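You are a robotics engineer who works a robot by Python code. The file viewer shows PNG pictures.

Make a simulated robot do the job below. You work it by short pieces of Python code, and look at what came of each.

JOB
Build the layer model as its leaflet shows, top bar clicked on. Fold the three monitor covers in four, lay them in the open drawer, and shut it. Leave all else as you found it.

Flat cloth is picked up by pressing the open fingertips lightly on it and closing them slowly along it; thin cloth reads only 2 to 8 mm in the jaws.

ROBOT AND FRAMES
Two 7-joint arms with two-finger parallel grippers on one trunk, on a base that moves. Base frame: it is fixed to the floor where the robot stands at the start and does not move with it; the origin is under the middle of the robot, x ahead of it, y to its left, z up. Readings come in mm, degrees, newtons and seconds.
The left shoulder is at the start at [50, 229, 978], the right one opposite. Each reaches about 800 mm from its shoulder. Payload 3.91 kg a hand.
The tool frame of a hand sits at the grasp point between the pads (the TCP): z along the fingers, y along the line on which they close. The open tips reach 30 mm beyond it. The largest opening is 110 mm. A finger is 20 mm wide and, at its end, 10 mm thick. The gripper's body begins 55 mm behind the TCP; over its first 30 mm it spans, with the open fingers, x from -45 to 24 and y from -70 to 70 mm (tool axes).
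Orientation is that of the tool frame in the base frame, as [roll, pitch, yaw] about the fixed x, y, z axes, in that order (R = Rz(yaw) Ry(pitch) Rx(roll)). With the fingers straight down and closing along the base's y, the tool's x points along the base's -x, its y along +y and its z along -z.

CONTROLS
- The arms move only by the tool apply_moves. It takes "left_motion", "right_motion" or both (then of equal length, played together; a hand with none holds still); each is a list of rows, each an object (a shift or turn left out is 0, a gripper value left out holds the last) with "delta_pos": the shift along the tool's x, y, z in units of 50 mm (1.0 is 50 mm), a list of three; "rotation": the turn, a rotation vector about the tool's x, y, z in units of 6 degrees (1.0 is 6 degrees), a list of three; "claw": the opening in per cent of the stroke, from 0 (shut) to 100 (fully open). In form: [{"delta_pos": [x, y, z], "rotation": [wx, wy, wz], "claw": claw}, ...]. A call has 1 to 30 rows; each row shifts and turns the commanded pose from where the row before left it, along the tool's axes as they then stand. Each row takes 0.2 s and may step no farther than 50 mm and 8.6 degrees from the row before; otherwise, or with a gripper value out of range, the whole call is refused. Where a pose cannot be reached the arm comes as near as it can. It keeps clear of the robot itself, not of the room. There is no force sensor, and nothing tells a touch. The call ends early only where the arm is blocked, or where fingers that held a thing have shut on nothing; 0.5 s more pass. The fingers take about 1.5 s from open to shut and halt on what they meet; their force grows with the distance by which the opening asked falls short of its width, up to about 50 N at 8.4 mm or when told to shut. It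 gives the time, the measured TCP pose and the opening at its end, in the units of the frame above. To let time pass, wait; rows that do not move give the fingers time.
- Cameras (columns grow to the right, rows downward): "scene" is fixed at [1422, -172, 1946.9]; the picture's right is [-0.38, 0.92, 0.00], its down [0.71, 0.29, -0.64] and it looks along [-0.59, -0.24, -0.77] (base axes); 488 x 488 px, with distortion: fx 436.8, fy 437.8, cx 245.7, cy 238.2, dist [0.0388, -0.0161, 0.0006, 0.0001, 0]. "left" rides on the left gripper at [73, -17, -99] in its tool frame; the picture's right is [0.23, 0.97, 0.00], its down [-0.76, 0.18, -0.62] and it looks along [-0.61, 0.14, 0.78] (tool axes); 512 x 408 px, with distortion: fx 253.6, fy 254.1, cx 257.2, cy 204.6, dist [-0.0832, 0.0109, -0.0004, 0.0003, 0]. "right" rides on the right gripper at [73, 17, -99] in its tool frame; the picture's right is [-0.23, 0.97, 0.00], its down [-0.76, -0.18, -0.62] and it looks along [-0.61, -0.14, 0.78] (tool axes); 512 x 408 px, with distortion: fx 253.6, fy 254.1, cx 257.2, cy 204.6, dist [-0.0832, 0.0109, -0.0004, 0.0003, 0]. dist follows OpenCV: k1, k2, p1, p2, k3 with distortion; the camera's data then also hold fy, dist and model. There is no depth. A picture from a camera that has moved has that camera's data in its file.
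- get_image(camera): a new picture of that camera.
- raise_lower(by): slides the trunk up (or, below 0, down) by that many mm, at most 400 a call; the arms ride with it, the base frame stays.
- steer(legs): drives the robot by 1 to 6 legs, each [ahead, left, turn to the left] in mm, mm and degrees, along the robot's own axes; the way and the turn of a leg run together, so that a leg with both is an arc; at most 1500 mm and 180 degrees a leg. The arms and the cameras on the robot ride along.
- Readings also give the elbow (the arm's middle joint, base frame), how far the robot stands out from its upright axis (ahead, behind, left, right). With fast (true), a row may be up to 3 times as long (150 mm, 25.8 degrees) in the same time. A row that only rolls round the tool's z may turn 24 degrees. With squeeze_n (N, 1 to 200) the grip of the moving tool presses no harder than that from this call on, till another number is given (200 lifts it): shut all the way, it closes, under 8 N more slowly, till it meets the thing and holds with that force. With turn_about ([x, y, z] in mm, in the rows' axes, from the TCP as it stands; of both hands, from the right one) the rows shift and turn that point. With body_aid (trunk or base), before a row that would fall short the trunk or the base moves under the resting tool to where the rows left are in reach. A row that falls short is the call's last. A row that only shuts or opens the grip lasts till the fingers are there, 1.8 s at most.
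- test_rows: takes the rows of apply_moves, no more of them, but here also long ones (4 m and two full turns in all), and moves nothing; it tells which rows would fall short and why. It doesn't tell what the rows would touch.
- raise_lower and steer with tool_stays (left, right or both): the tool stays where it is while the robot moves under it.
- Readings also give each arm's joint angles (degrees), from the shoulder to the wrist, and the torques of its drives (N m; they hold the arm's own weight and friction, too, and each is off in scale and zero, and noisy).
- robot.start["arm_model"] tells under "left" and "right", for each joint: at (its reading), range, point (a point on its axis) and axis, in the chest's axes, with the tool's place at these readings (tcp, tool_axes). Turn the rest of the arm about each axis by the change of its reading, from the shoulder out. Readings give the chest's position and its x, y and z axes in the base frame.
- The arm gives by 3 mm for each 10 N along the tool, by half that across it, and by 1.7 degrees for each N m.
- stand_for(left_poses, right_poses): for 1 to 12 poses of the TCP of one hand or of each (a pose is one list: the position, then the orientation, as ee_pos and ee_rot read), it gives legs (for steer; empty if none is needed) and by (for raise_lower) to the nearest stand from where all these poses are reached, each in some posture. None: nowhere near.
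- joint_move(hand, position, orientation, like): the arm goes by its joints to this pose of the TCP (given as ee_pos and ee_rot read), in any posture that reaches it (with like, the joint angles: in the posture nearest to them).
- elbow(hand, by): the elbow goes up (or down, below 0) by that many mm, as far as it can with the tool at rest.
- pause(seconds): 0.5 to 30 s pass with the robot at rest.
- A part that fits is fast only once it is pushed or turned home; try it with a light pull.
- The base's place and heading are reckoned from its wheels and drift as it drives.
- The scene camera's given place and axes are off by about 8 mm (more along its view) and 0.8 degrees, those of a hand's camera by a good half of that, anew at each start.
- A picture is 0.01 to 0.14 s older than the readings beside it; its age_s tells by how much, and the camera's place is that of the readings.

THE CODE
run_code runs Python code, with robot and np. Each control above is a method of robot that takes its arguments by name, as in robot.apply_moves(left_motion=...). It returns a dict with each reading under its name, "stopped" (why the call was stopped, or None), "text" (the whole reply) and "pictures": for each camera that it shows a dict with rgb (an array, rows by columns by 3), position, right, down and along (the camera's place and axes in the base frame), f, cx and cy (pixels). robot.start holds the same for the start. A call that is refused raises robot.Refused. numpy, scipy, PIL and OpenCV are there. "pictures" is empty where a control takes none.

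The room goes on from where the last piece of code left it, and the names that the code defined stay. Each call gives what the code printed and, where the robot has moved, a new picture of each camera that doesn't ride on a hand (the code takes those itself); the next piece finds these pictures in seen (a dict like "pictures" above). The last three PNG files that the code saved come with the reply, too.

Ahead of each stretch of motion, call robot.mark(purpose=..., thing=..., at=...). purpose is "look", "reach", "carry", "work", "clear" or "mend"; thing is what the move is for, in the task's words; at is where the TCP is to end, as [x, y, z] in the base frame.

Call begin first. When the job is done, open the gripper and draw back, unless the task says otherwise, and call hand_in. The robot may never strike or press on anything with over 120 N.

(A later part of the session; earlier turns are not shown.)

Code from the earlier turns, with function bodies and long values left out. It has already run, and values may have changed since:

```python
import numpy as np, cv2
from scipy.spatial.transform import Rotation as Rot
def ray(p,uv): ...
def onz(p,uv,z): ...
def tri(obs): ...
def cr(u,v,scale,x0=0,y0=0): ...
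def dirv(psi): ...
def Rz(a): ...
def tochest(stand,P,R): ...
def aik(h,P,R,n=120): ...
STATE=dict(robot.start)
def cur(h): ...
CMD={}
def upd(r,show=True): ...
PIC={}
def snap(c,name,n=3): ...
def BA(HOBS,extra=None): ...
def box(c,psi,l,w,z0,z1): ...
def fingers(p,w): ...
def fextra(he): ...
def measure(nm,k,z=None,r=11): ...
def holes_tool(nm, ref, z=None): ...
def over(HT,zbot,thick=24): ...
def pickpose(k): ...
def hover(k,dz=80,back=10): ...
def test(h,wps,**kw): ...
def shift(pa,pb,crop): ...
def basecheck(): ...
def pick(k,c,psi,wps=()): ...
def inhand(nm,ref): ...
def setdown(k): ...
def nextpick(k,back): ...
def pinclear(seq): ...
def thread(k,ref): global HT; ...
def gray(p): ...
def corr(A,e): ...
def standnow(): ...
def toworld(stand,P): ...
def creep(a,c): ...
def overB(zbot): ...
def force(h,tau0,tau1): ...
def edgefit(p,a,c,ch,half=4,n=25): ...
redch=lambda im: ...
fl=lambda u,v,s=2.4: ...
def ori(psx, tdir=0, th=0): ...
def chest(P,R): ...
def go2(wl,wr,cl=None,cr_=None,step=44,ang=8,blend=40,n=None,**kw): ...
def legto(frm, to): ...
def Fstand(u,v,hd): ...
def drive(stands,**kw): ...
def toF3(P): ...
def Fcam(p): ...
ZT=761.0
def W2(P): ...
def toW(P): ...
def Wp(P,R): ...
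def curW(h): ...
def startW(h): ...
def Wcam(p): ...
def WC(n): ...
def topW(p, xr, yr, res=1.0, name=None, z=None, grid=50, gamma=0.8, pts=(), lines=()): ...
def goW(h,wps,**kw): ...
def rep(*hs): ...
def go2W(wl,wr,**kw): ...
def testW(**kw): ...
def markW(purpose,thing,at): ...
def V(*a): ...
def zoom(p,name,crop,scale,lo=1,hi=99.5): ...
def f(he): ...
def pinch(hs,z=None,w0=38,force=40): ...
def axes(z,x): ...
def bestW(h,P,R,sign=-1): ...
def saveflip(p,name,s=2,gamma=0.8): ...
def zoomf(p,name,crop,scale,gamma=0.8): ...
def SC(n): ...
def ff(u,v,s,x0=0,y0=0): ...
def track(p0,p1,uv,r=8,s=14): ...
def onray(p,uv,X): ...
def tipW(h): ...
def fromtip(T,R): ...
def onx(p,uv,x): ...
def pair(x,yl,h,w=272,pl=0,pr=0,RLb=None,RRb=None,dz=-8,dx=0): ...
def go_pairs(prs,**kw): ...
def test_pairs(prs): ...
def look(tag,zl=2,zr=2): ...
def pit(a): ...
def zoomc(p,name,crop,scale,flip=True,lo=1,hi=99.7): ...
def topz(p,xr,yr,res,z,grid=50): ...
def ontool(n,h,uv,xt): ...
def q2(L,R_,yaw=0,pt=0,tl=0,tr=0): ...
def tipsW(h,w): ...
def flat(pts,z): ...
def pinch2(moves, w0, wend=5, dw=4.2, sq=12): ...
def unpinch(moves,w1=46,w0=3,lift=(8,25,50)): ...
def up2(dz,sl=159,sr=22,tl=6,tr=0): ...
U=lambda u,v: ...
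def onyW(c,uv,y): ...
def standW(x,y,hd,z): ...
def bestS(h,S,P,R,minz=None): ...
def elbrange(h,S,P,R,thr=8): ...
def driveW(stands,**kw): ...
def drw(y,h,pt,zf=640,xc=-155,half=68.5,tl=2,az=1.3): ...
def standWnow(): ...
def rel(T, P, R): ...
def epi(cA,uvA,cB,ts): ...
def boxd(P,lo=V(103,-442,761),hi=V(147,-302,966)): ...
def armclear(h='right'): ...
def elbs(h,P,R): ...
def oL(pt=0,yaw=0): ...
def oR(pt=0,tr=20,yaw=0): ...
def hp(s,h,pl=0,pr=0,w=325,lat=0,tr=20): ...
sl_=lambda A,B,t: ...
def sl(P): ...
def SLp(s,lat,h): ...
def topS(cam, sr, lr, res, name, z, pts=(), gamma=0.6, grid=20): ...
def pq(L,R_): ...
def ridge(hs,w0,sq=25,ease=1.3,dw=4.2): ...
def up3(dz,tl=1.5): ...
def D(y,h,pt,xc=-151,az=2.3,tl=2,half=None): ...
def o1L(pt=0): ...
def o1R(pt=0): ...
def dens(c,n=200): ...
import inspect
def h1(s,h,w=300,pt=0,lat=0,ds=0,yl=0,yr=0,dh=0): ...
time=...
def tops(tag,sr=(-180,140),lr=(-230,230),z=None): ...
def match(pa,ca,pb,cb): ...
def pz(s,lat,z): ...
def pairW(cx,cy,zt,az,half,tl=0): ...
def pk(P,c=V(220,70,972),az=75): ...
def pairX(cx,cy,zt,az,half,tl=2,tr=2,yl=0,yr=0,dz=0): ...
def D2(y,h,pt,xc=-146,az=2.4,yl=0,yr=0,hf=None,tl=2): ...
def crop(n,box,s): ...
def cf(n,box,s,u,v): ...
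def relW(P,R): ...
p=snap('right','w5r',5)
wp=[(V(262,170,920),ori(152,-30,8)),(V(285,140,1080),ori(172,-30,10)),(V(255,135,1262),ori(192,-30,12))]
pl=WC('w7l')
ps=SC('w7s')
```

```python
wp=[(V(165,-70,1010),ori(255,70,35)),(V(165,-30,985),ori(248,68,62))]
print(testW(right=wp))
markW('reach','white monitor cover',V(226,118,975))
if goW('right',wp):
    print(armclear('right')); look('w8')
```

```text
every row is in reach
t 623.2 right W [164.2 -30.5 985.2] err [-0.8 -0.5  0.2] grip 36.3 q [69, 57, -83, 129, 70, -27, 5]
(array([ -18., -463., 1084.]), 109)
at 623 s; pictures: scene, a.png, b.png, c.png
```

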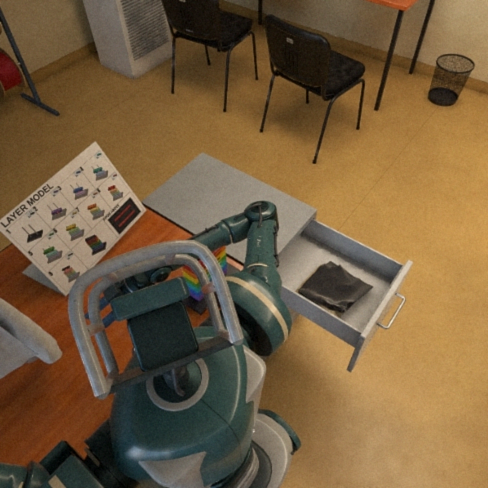

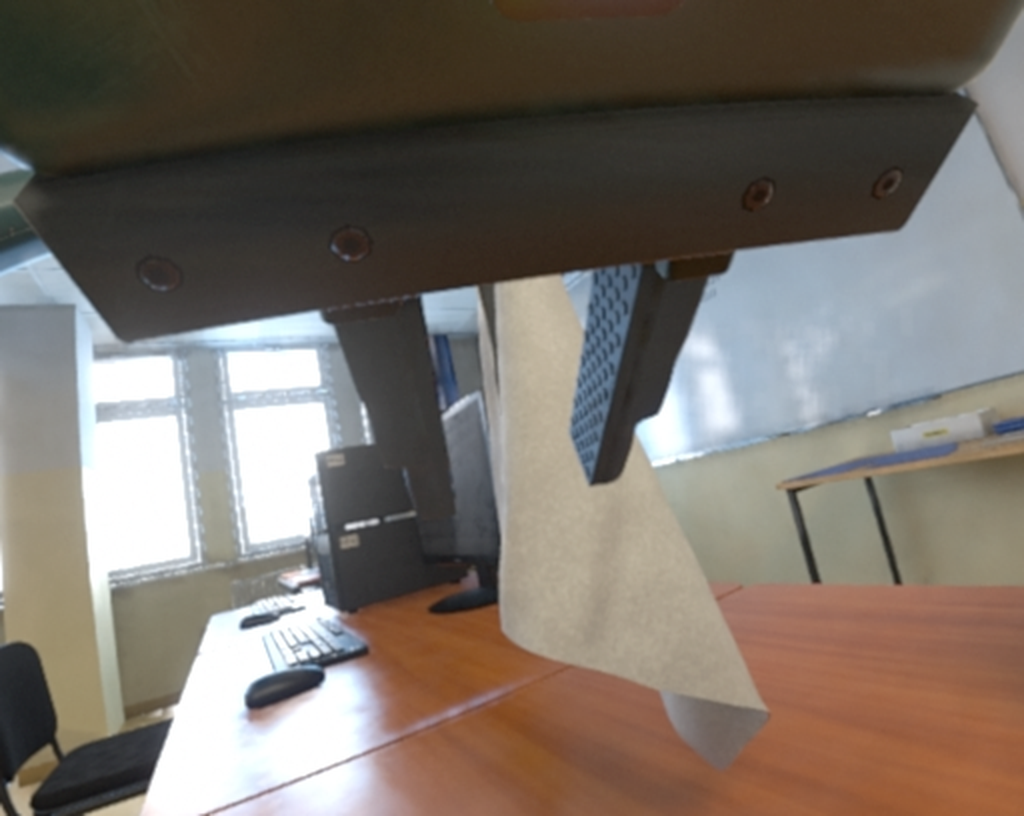

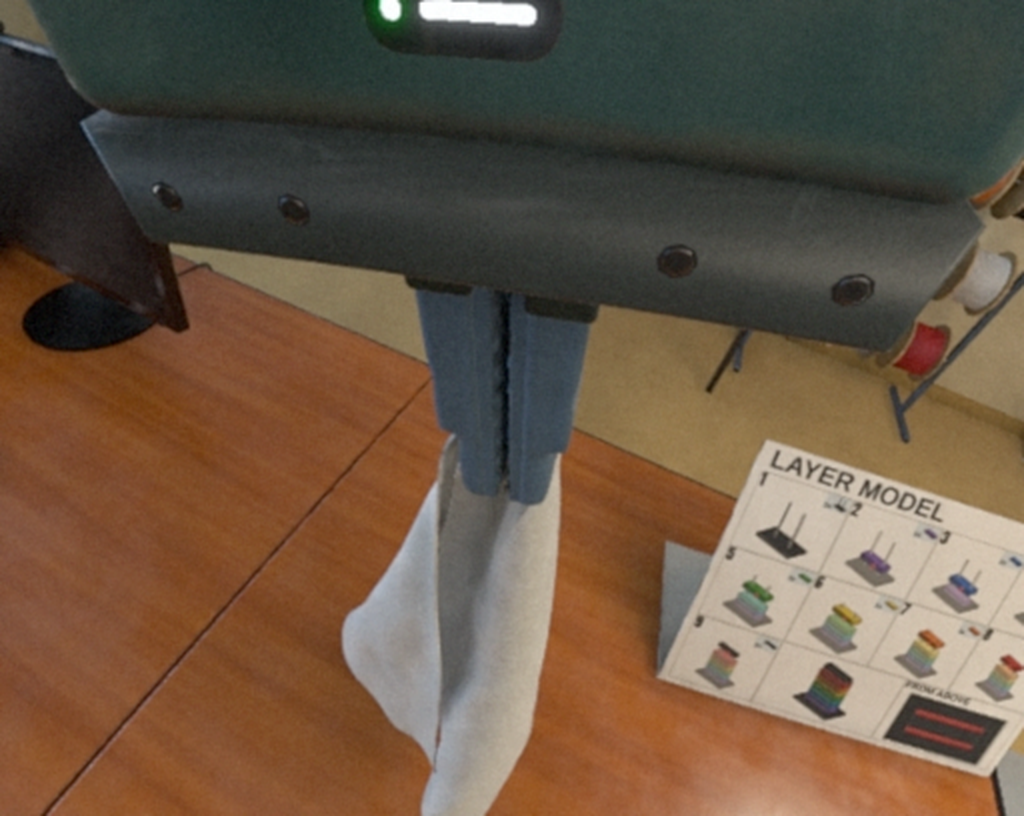

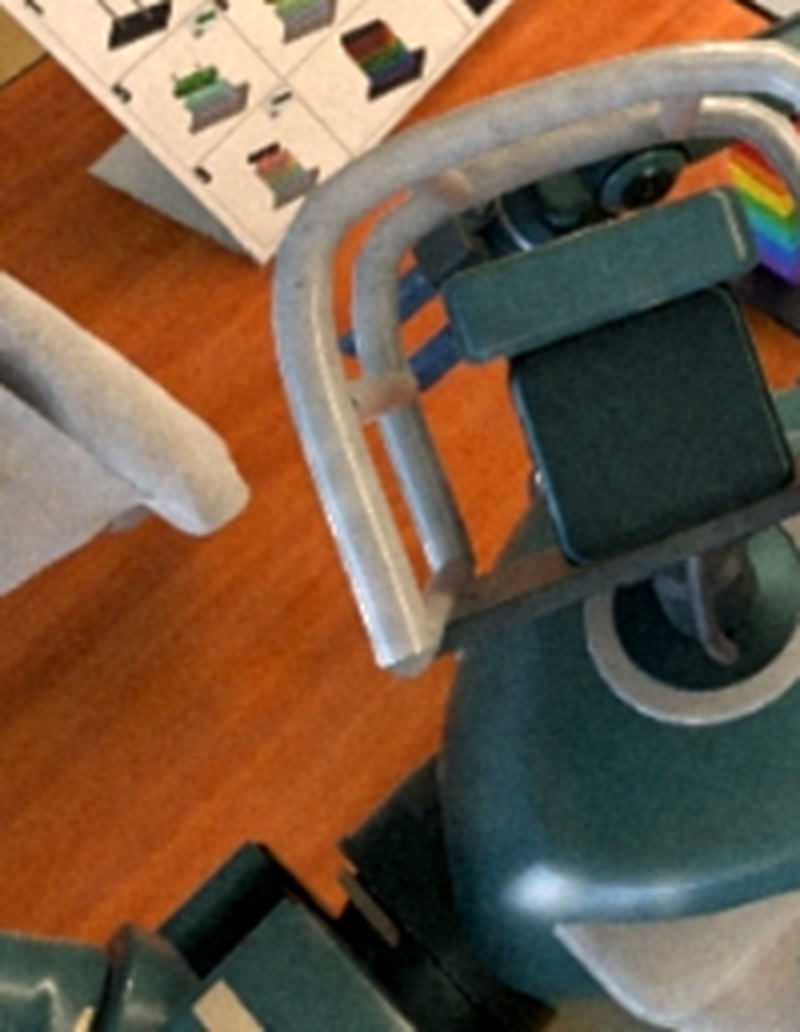

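```python
T0=tipW('left'); Rl=ori(232,-10,12)
markW('work','white monitor cover',fromtip(T0,Rl)[0])
if goW('left',[fromtip(T0,Rl)],ang=5):
    time.sleep(2.5); look('w9')
```

```text
t 625.5 left W [ 255.   133.1 1261.3] err [ 0.7  0.1 -0.7] grip 2.2 q [137, 26, -105, 77, 121, -97, 104]
at 626 s; pictures: scene, a.png, b.png, c.png
```

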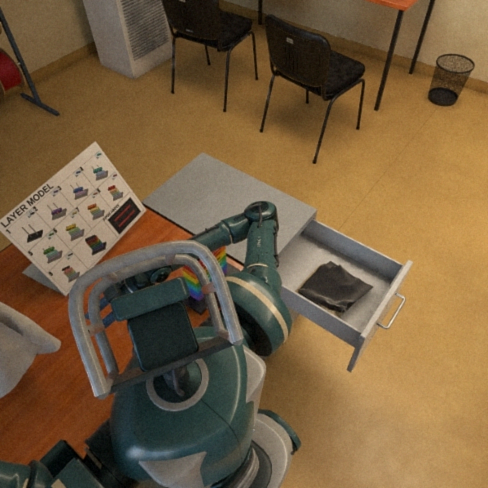

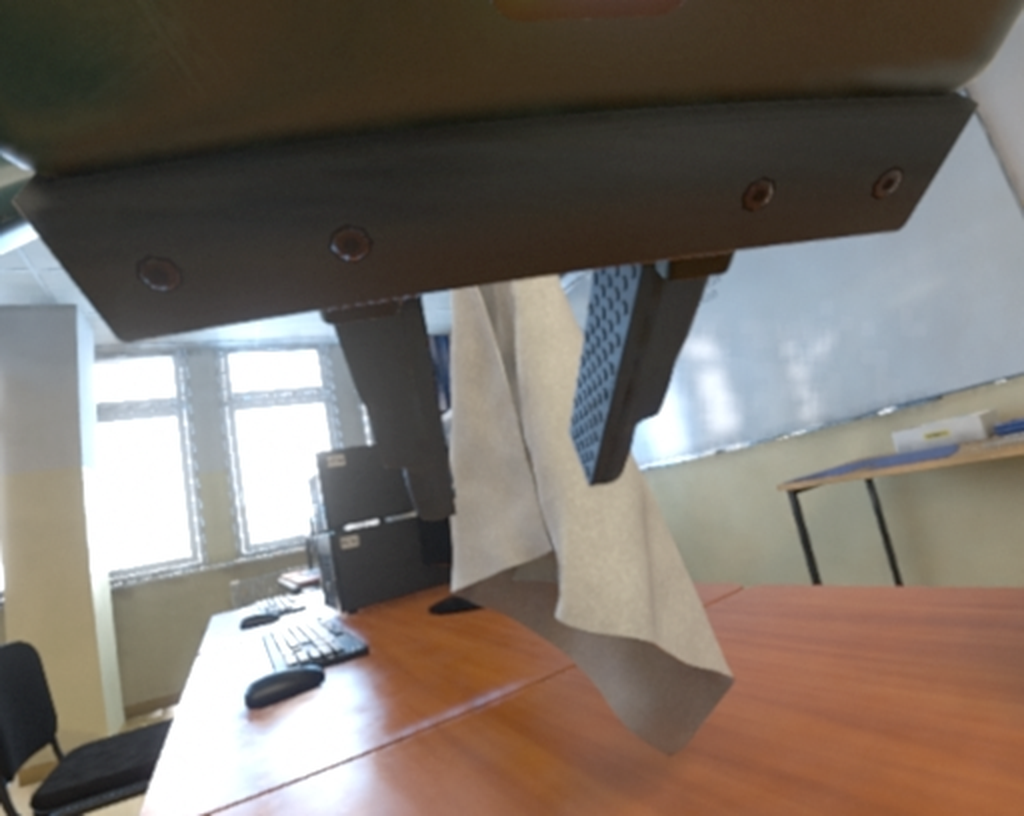

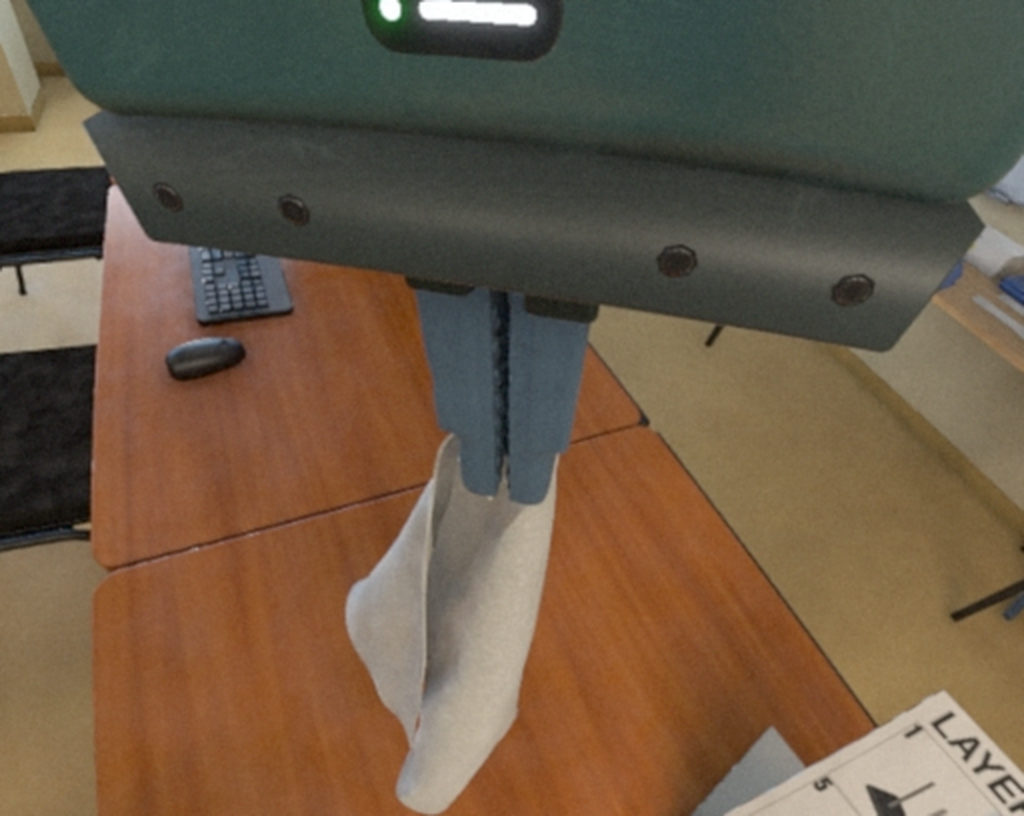

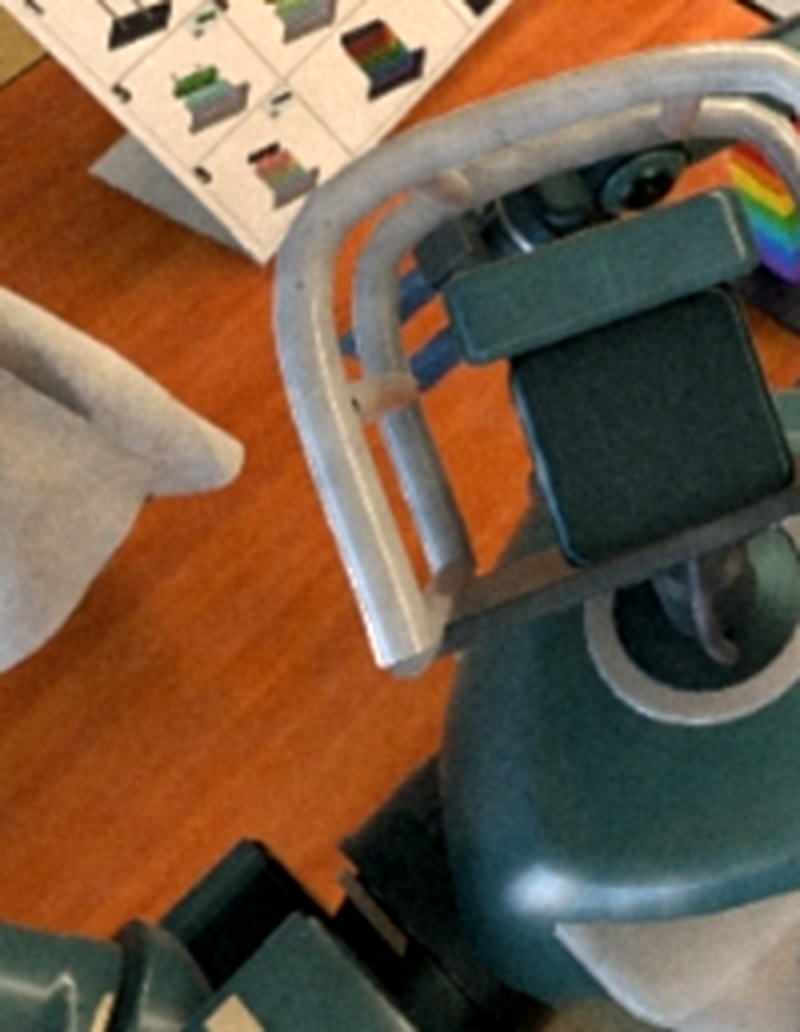

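```python
pl=snap('left','w10l',5); pr=snap('right','w10r',5)
zoomf(pl,'a.png',(160,208,300,408),5,1.6); zoomf(pr,'b.png',(215,135,375,385),4,1.3)
pl=WC('w10l'); pr=WC('w10r')
for nm,a,b in [('K',(412,748),(553,551)),('flap bottom left',(347,620),(452,592)),('flute bottom',(415,808),(557,617)),('flute right',(517,710),(733,679))]:
    X,res=tri([(pl,ff(*a,2)),(pr,ff(*b,2))]); print(nm,X.round(),res)
```

```text
K [242. 101. 932.] [array([-2.7, -0.4]), array([ 3.5, -0.9])]
flap bottom left [225. 213. 909.] [array([-1.7, -0. ]), array([ 2. , -0.3])]
flute bottom [227.  70. 908.] [array([2.7, 0.3]), array([-4.1,  1.1])]
flute right [352. 101. 826.] [array([-1.3, -0.5]), array([ 2.1, -0.6])]
at 626 s; pictures: a.png, b.png
```

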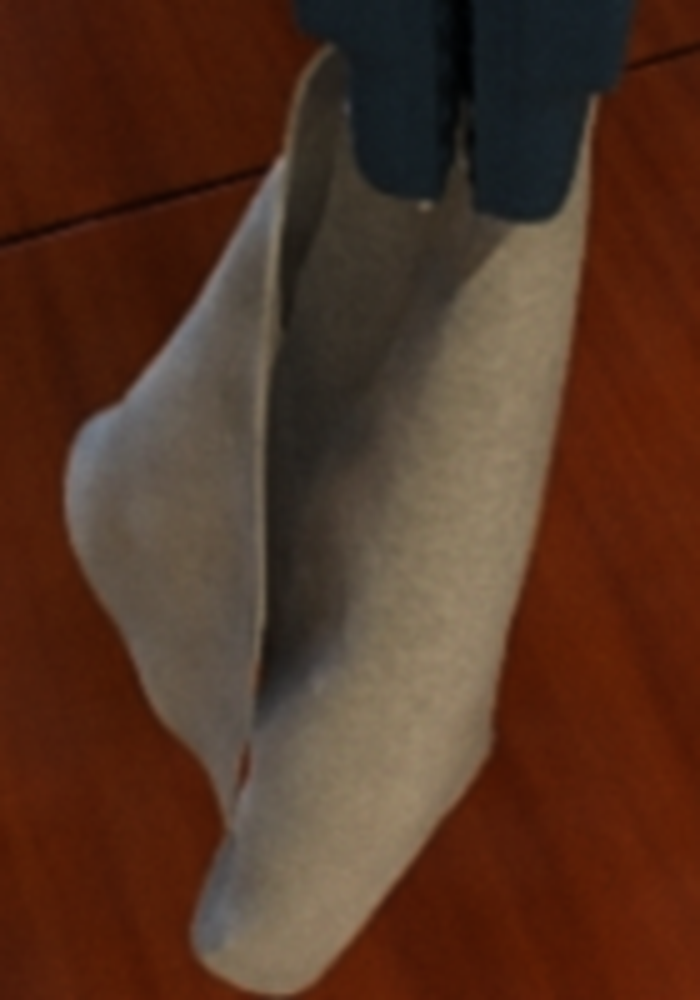

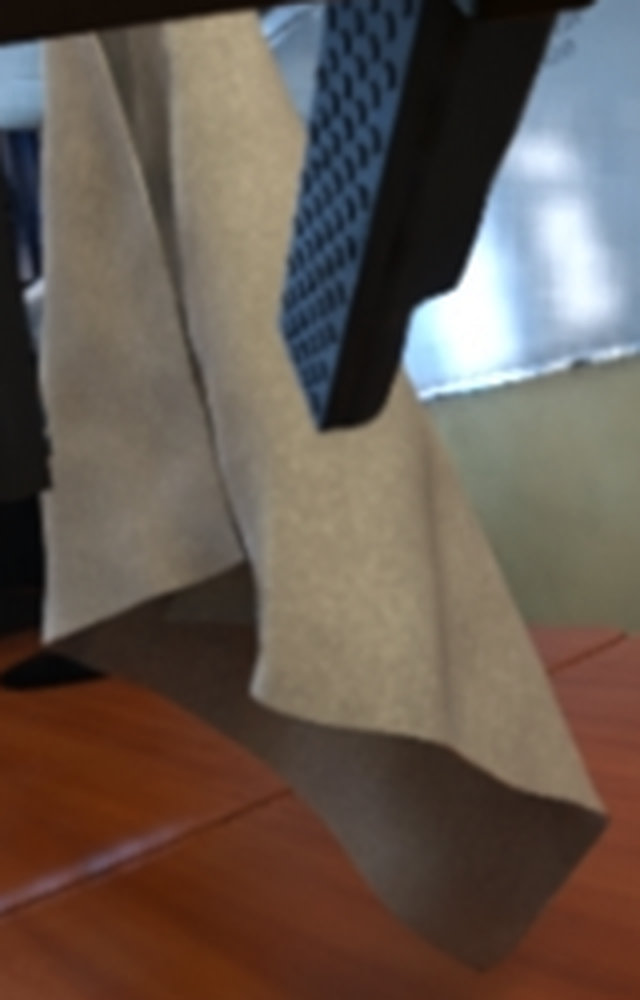

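```python
Kc=V(242,101,932); d=ray(pr,ff(553,551,2)); o=np.array(pr['position']); Kc=o+d*((Kc-o)@d); print(Kc)
azg=60; Rg=ori(azg+180,azg,80); u=dirv(azg); lft=dirv(azg+90)
wp=[fromtip(Kc-u*95+lft*24+V(0,0,2),ori(azg+183,azg+3,73)),fromtip(Kc-u*50+lft*26+V(0,0,-20),Rg)]
print(testW(right=wp))
markW('reach','white monitor cover',Kc)
if goW('right',wp,claw=44):
    print(armclear('right')); time.sleep(1); look('w11')
```

```text
[245.5  98.9 932.4]
every row is in reach
t 627.9 right W [183.   42.6 917.4] err [-0.3 -0.4 -0.2] grip 44.4 q [33, 38, -66, 118, 23, -16, 23]
(array([ -44., -389.,  938.]), 92)
at 628 s; pictures: scene, a.png, b.png, c.png
```

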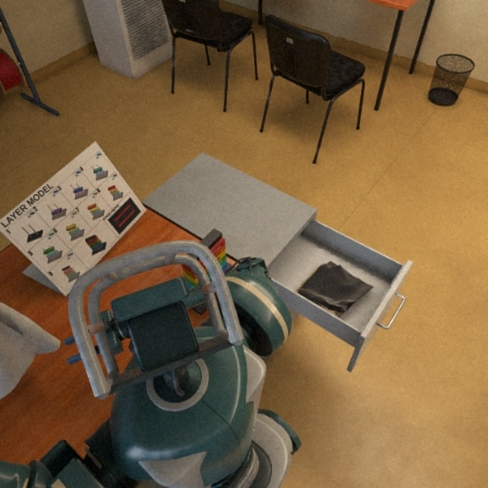

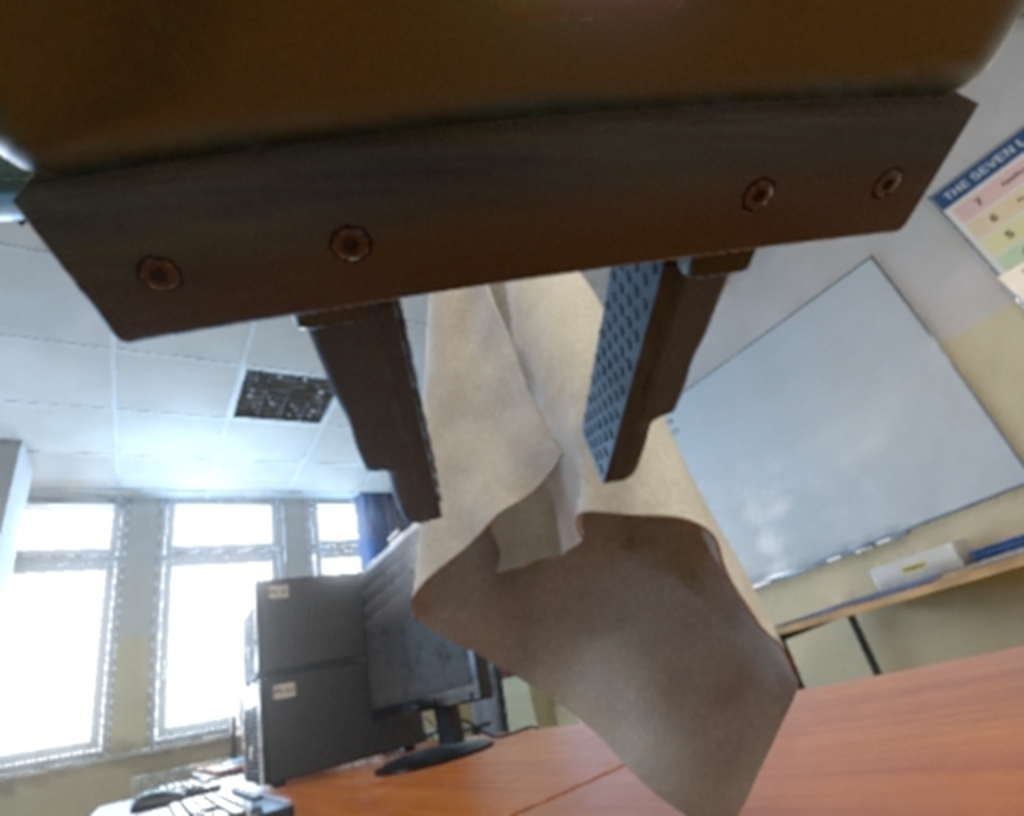

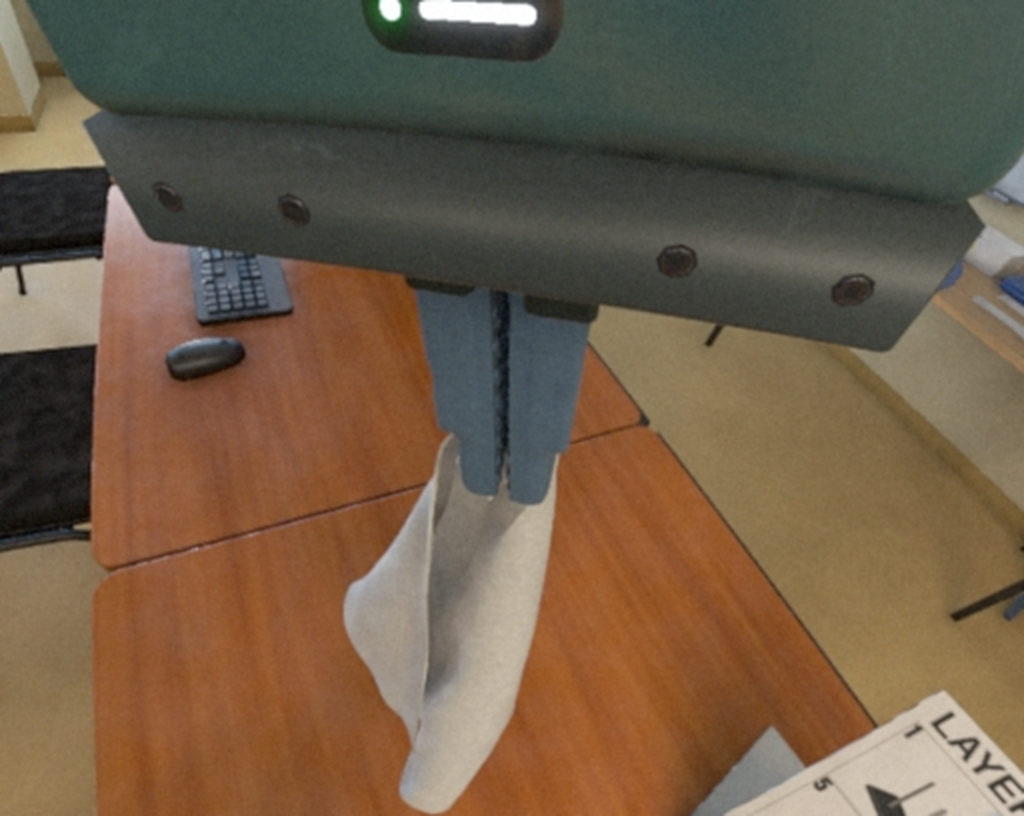

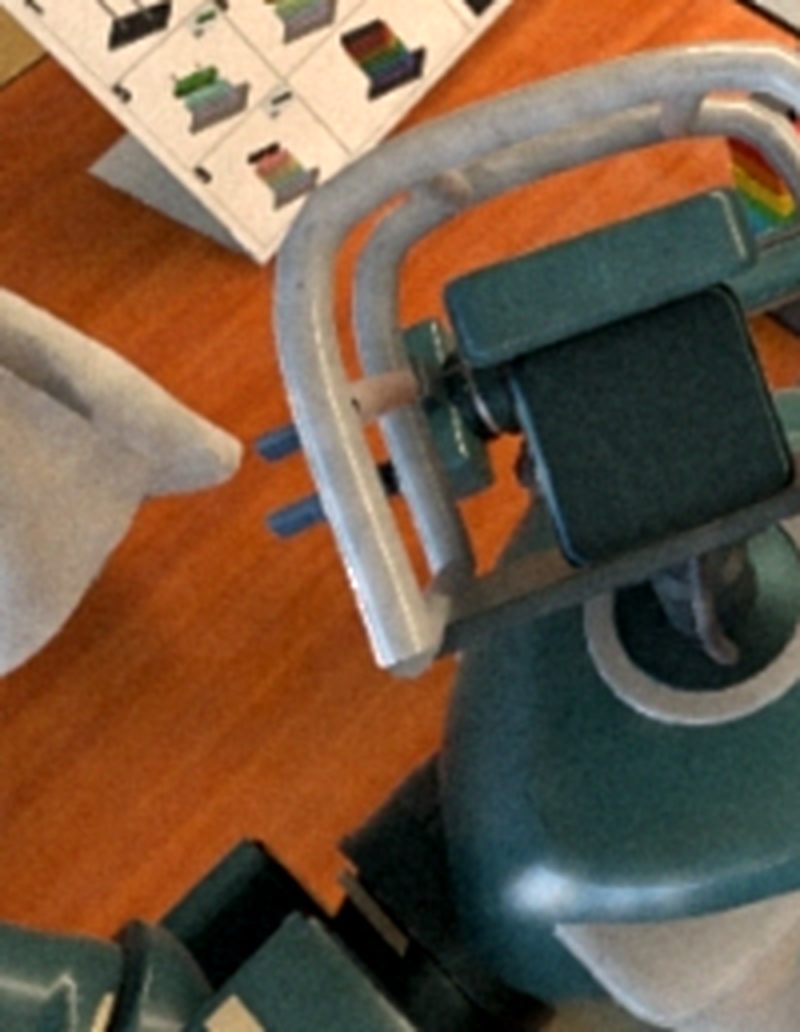

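```python
pr1=WC('w10r'); pr2=WC('w11r'); pl2=WC('w11l')
def tl_(X): P,R=curW('right'); d=np.array(X)-(P+30*R[:,2]); return np.array([d@u,d@lft,d[2]]).round(0)
for nm,a,b,c in [('K',(553,551),(562,454),(413,748)),('nose',(557,617),(578,518),(412,803)),("K'",(513,577),(497,572),None),('flapL',(452,592),(413,602),(345,615)),('edge mid',(505,568),(492,522),None)]:
    ob=[(pr1,ff(*a,2)),(pr2,ff(*b,2))]; X,res=tri(ob); print(nm,X.round(),tl_(X),res)
    if c: X,res=tri(ob+[(pl2,ff(*c,2))]); print('    with left',X.round(),tl_(X),res)
r=robot.elbow(hand='right',by=120); upd(r,False); CMD.pop('right',None); print(r['stopped'],armclear('right')); rep('right')
p=snap('right','w12r',4); zoomf(p,'a.png',(190,170,350,310),6,1.1)
```

```text
K [243.  94. 933.] [ 45. -26.  21.] [array([-0.2, -0. ]), array([0.2, 0. ])]
    with left [243.  99. 933.] [ 50. -24.  21.] [array([2. , 0.5]), array([ 3.5, -2.3]), array([-3.3, -1.5])]
nose [232.  84. 904.] [ 31. -21.  -9.] [array([-0.6, -0.2]), array([0.8, 0.2])]
    with left [228.  76. 904.] [ 22. -22.  -8.] [array([-2.1, -2.3]), array([-2.6,  4.8]), array([2.4, 1.7])]
K' [264. 189. 911.] [138.   3.  -2.] [array([0.4, 0. ]), array([-0.5, -0.1])]
flapL [231. 224. 907.] [151.  49.  -5.] [array([ 0.8, -0. ]), array([-1., -0.])]
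    with left [226. 218. 907.] [144.  51.  -5.] [array([ 2.3, -1.1]), array([0.9, 0.8]), array([-2.6,  0.1])]
edge mid [239. 146. 924.] [88.  3. 12.] [array([0.2, 0. ]), array([-0.2, -0. ])]
None (array([  44., -396., 1057.]), 65)
t 630.0 right W [183.2  43.3 917.9] err [0. 0. 0.] grip 44.4 q [70, 39, -109, 118, -47, -25, 114]
at 630 s; pictures: scene, a.png
```

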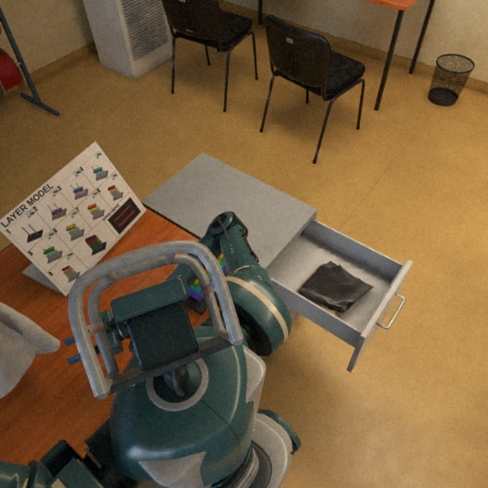

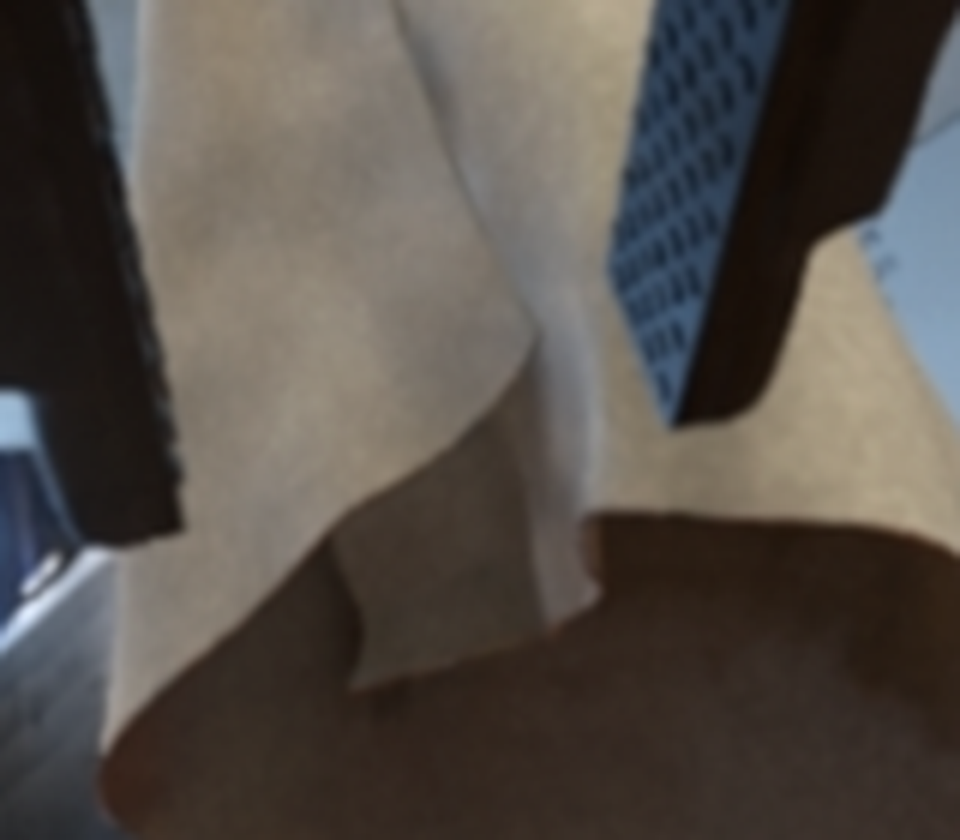

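```python
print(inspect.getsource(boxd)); print([j['range'] for j in robot.start['arm_model']['right']['joints']] if 'joints' in robot.start['arm_model']['right'] else robot.start['arm_model']['right'].keys())
def family(h,P,R,nshow=12):
    st=standnow(); Pc,Rr=tochest(st,*Wp(P,R)); Q,M,El,Wc=aik(h,Pc,Rr)
    x,y,hd=standWnow(); cz=STATE['chest position'][2]
    Ew=np.array([V(x,y,cz)+Rz(hd)@E_ for E_ in El]); Wr=P-R[:,2]*135; S=V(x,y,cz)+Rz(hd)@V(50,229 if h=='left' else -229,0)
    sel=[i for i in range(len(Q)) if Q[i,5]<0 and M[i]>0 and Ew[i,2]>880 and abs(Q[i,0])<170 and Q[i,2]<0]
    sel.sort(key=lambda i:Ew[i,2])
    for i in sel[::max(1,len(sel)//nshow)]:
        print(Ew[i].round(),round(min(boxd(Ew[i]*(1-t)+Qq*t) for Qq in (S,Wr) for t in np.linspace(0,1,21))),Q[i].round(),round(M[i]))
family('right',*curW('right')); print()
family('right',*fromtip(V(243,96,938)+u*33+lft*15,ori(250,70,76)))
ps=snap('scene','w12s',6); zoom(ps,'a.png',(150,190,290,330),7)
```

```text
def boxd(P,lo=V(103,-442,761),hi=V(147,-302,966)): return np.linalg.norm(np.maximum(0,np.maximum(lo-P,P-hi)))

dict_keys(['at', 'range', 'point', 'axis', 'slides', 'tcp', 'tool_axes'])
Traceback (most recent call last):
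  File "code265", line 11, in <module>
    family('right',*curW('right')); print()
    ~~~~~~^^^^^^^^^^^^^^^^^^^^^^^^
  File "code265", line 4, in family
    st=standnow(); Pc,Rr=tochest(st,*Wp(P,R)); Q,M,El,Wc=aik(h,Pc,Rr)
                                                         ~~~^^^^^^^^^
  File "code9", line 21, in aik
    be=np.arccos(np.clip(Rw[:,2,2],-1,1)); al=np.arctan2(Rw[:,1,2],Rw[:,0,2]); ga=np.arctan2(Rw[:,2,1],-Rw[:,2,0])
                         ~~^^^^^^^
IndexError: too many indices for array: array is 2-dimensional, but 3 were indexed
at 630 s; pictures: none, as the robot has not moved
```

```python
def _rest(h):
    s=1 if h=='left' else -1; q=np.radians(STATE[h+'_joint angles']); Pc,Rr=tochest(standnow(),*cur(h))
    E_=lambda ax,a:Rot.from_euler(ax,a).as_matrix()
    Rs=E_('y',-q[0])@E_('x',s*q[1])@E_('z',s*q[2]); R4=E_('y',-q[3]); Rw=E_('z',s*q[4])@E_('y',-q[5])@E_('z',s*q[6])
    return Rw.T@(Rs@R4).T@Rr
print(_rest('right').round(2),_rest('left').round(2)); T0=np.round(_rest('right'))
def family(h,P,R,nshow=10):
    st=standnow(); Pc,Rr=tochest(st,*Wp(P,R)); Q,M,El,Wc=aik(h,Pc,Rr)
    x,y,hd=standWnow(); cz=STATE['chest position'][2]
    Ew=np.array([V(x,y,cz)+Rz(hd)@E_ for E_ in El]); Wr=P-R[:,2]*190; S=V(x,y,cz)+Rz(hd)@V(50,229 if h=='left' else -229,0)
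    sel=[i for i in range(len(Q)) if Q[i,5]<0 and M[i]>0 and Ew[i,2]>880 and Q[i,2]<0]
    sel.sort(key=lambda i:Ew[i,2])
    for i in sel[::max(1,len(sel)//nshow)]:
        print(Ew[i].round(),round(min(boxd(Ew[i]*(1-t)+Qq*t) for Qq in (S,Wr) for t in np.linspace(0,1,21))),Q[i].round(),round(M[i]))
def armclear(h='right'):
    E=toW(STATE[h+'_elbow']); P,R=curW(h); Wr=P-R[:,2]*190; x,y,hd=standWnow(); S=V(x,y,STATE['chest position'][2])+Rz(hd)@V(50,229 if h=='left' else -229,0)
    return E.round(),round(min([boxd(E*(1-t)+Q*t) for Q in (S,Wr) for t in np.linspace(0,1,21)]))
print(armclear())
family('right',*curW('right')); print()
family('right',*fromtip(V(243,96,938)+u*33+lft*15,ori(244,64,76)))
ps=snap('scene','w12s',6); zoom(ps,'a.png',(150,190,290,330),7)
```

```text
[[-1. -0.  0.]
 [-0.  1. -0.]
 [-0. -0. -1.]] [[-1.  0.  0.]
 [ 0.  1.  0.]
 [-0.  0. -1.]]
(array([  44., -396., 1057.]), 66)
[ -97. -345.  884.] 127 [ 17.  28. -46. 118.  49. -27. -16.] 26
[ -73. -367.  906.] 112 [ 23.  33. -54. 118.  41. -22.  -2.] 26
[ -49. -385.  932.] 97 [ 31.  37. -64. 118.  27. -17.  17.] 26
[ -25. -397.  961.] 82 [ 40.  40. -74. 118.   5. -15.  45.] 26
[  -1. -403.  991.] 69 [ 50.  41. -86. 118. -19. -16.  75.] 26
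[  22. -403. 1023.] 62 [ 60.  41. -97. 118. -36. -20.  97.] 26
[  43. -397. 1056.] 65 [  70.   39. -108.  118.  -46.  -25.  113.] 26
[  63. -385. 1088.] 76 [  79.   36. -118.  118.  -52.  -31.  124.] 26
[  79. -368. 1119.] 92 [  86.   32. -127.  118.  -54.  -37.  132.] 20
[  93. -346. 1148.] 109 [  93.   27. -136.  118.  -55.  -43.  139.] 11
[ 104. -319. 1175.] 127 [  98.   21. -143.  118.  -55.  -50.  146.] 4

[ -35. -268.  883.] 125 [ 27.  13. -44. 105.  51. -41. -20.] 36
[ -16. -292.  902.] 102 [ 33.  18. -51. 105.  51. -35. -12.] 39
[   4. -312.  925.] 80 [ 39.  22. -59. 105.  49. -30.  -4.] 39
[  23. -328.  951.] 61 [ 46.  25. -67. 105.  44. -24.   7.] 39
[  41. -339.  981.] 47 [ 53.  27. -76. 105.  36. -20.  22.] 39
[  58. -344. 1012.] 51 [ 61.  28. -85. 105.  21. -16.  44.] 39
[  73. -345. 1045.] 71 [ 69.  28. -95. 105.  -0. -15.  71.] 39
[  87. -340. 1078.] 96 [  77.   27. -104.  105.  -21.  -16.   98.] 39
[  98. -330. 1111.] 121 [  84.   25. -113.  105.  -36.  -20.  119.] 34
[ 106. -315. 1143.] 145 [  91.   21. -121.  105.  -44.  -24.  134.] 26
[ 111. -296. 1173.] 168 [  97.   17. -129.  105.  -49.  -30.  145.] 18
[ 114. -272. 1200.] 188 [ 102.   13. -136.  105.  -51.  -35.  154.] 11
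[ 113. -245. 1224.] 205 [ 107.    7. -142.  105.  -51.  -41.  161.] 5
at 630 s; pictures: a.png
```

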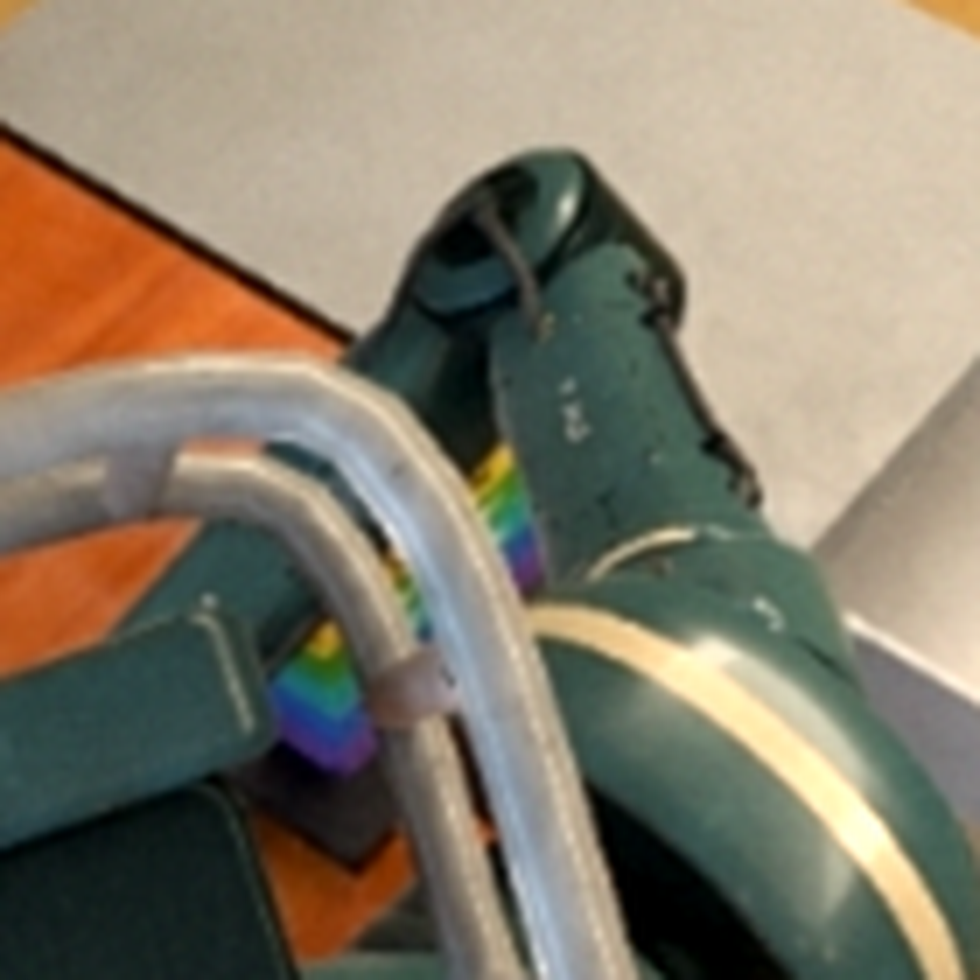

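```python
markW('reach','white monitor cover',V(243,96,1025))
r=robot.raise_lower(by=90); upd(r,False); CMD.clear(); print(r['stopped'],STATE['chest position'],armclear()); rep('left','right')
time.sleep(1); look('w13')
```

```text
None [1243.1, -333.8, 1236.7] (array([  45., -397., 1147.]), 140)
t 631.6 left W [ 255.   133.1 1350.4] err [0. 0. 0.] grip 2.2 q [137, 26, -105, 77, 121, -97, 104]
t 631.6 right W [ 183.3   43.1 1007.1] err [0. 0. 0.] grip 44.4 q [71, 39, -109, 118, -46, -25, 113]
at 632 s; pictures: scene, a.png, b.png, c.png
```

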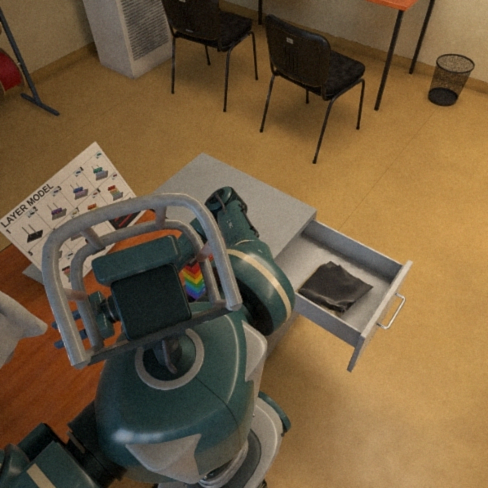

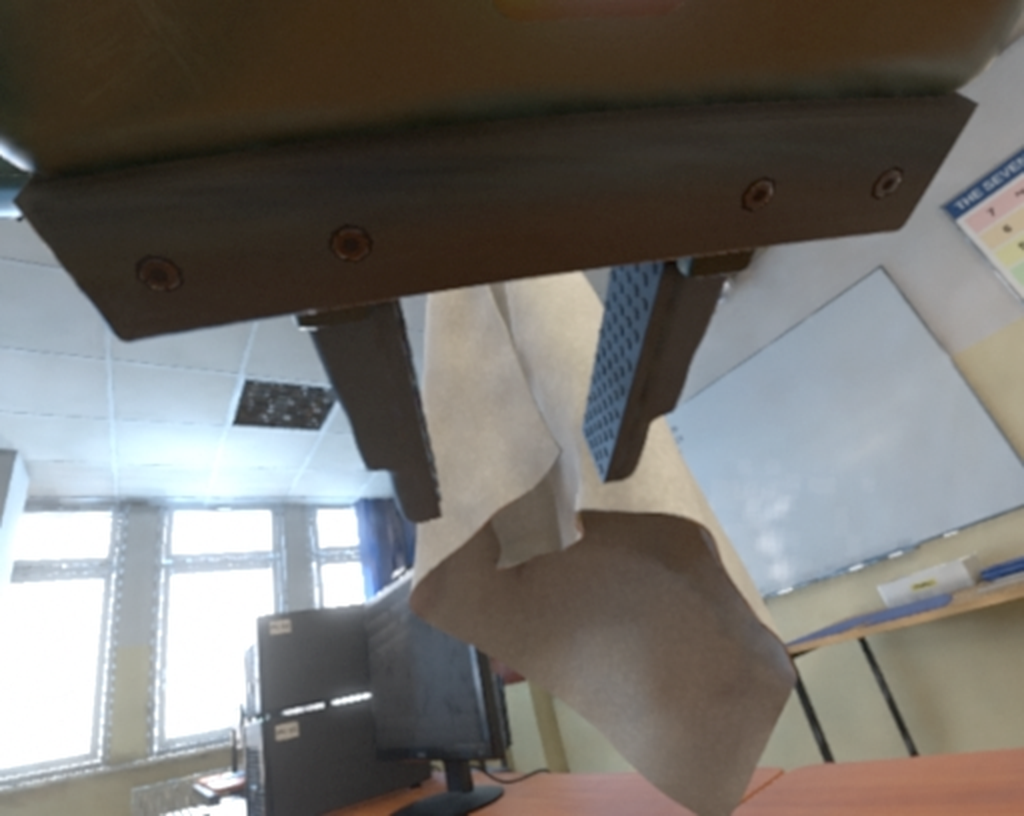

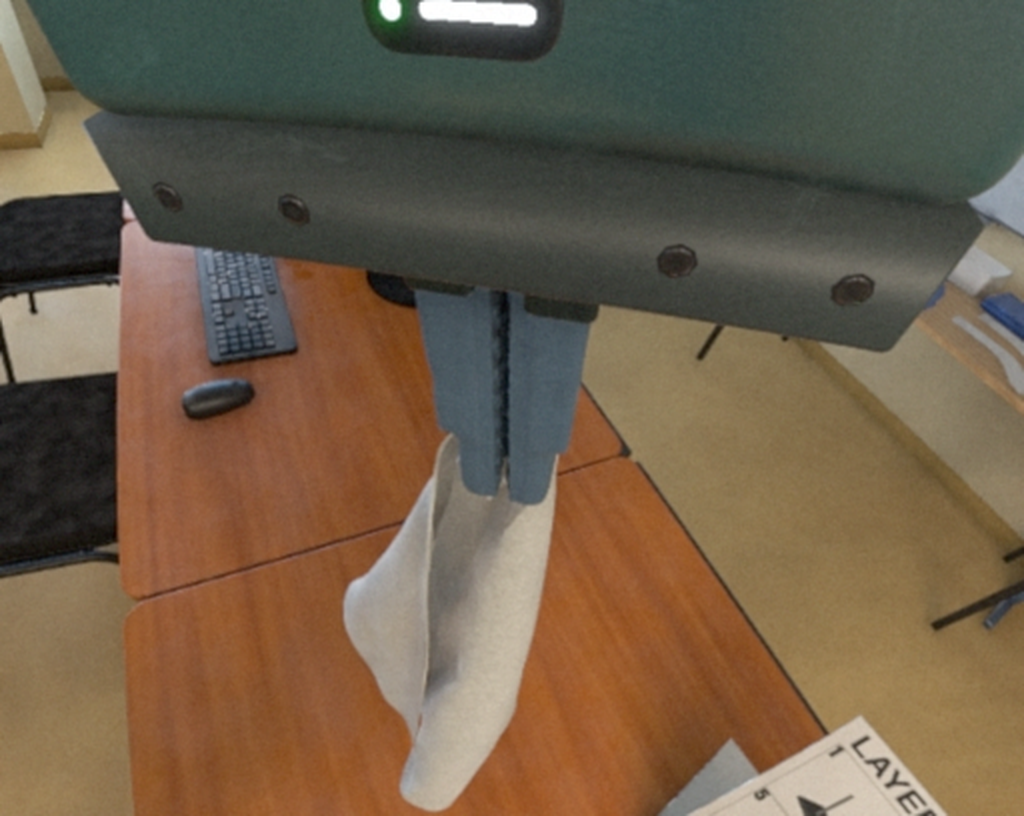

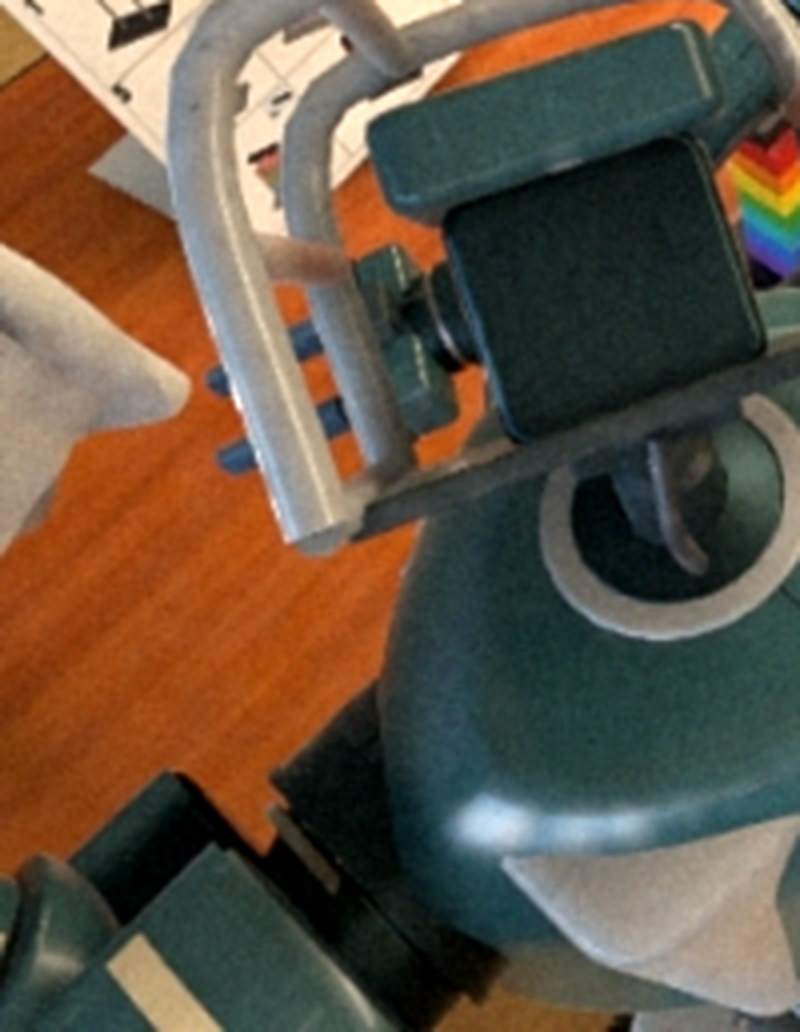

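```python
TP0=tipW('right'); Rg=startW('right')[1]
def gp(a,b,z,R=None): return fromtip(TP0+u*a+lft*b+V(0,0,z),Rg if R is None else R)
wp=[gp(6,13,-2),gp(30,15,-3),gp(55,13,-3),gp(68,2,-3),gp(72,-7,-3)]
markW('reach','white monitor cover',gp(78,-7,28)[0])
if goW('right',wp,step=16,blend=8):
    print(armclear('right')); time.sleep(1.5); look('w14')
    zoomf(PIC['w14r'],'c.png',(170,130,370,330),5,1.0)
```

```text
t 633.9 right W [ 225.1  102.2 1004.8] err [-0.2  0.2  0.7] grip 44.4 q [72, 26, -107, 105, -41, -24, 114]
(array([  81., -338., 1142.]), 153)
at 635 s; pictures: scene, a.png, b.png, c.png
```

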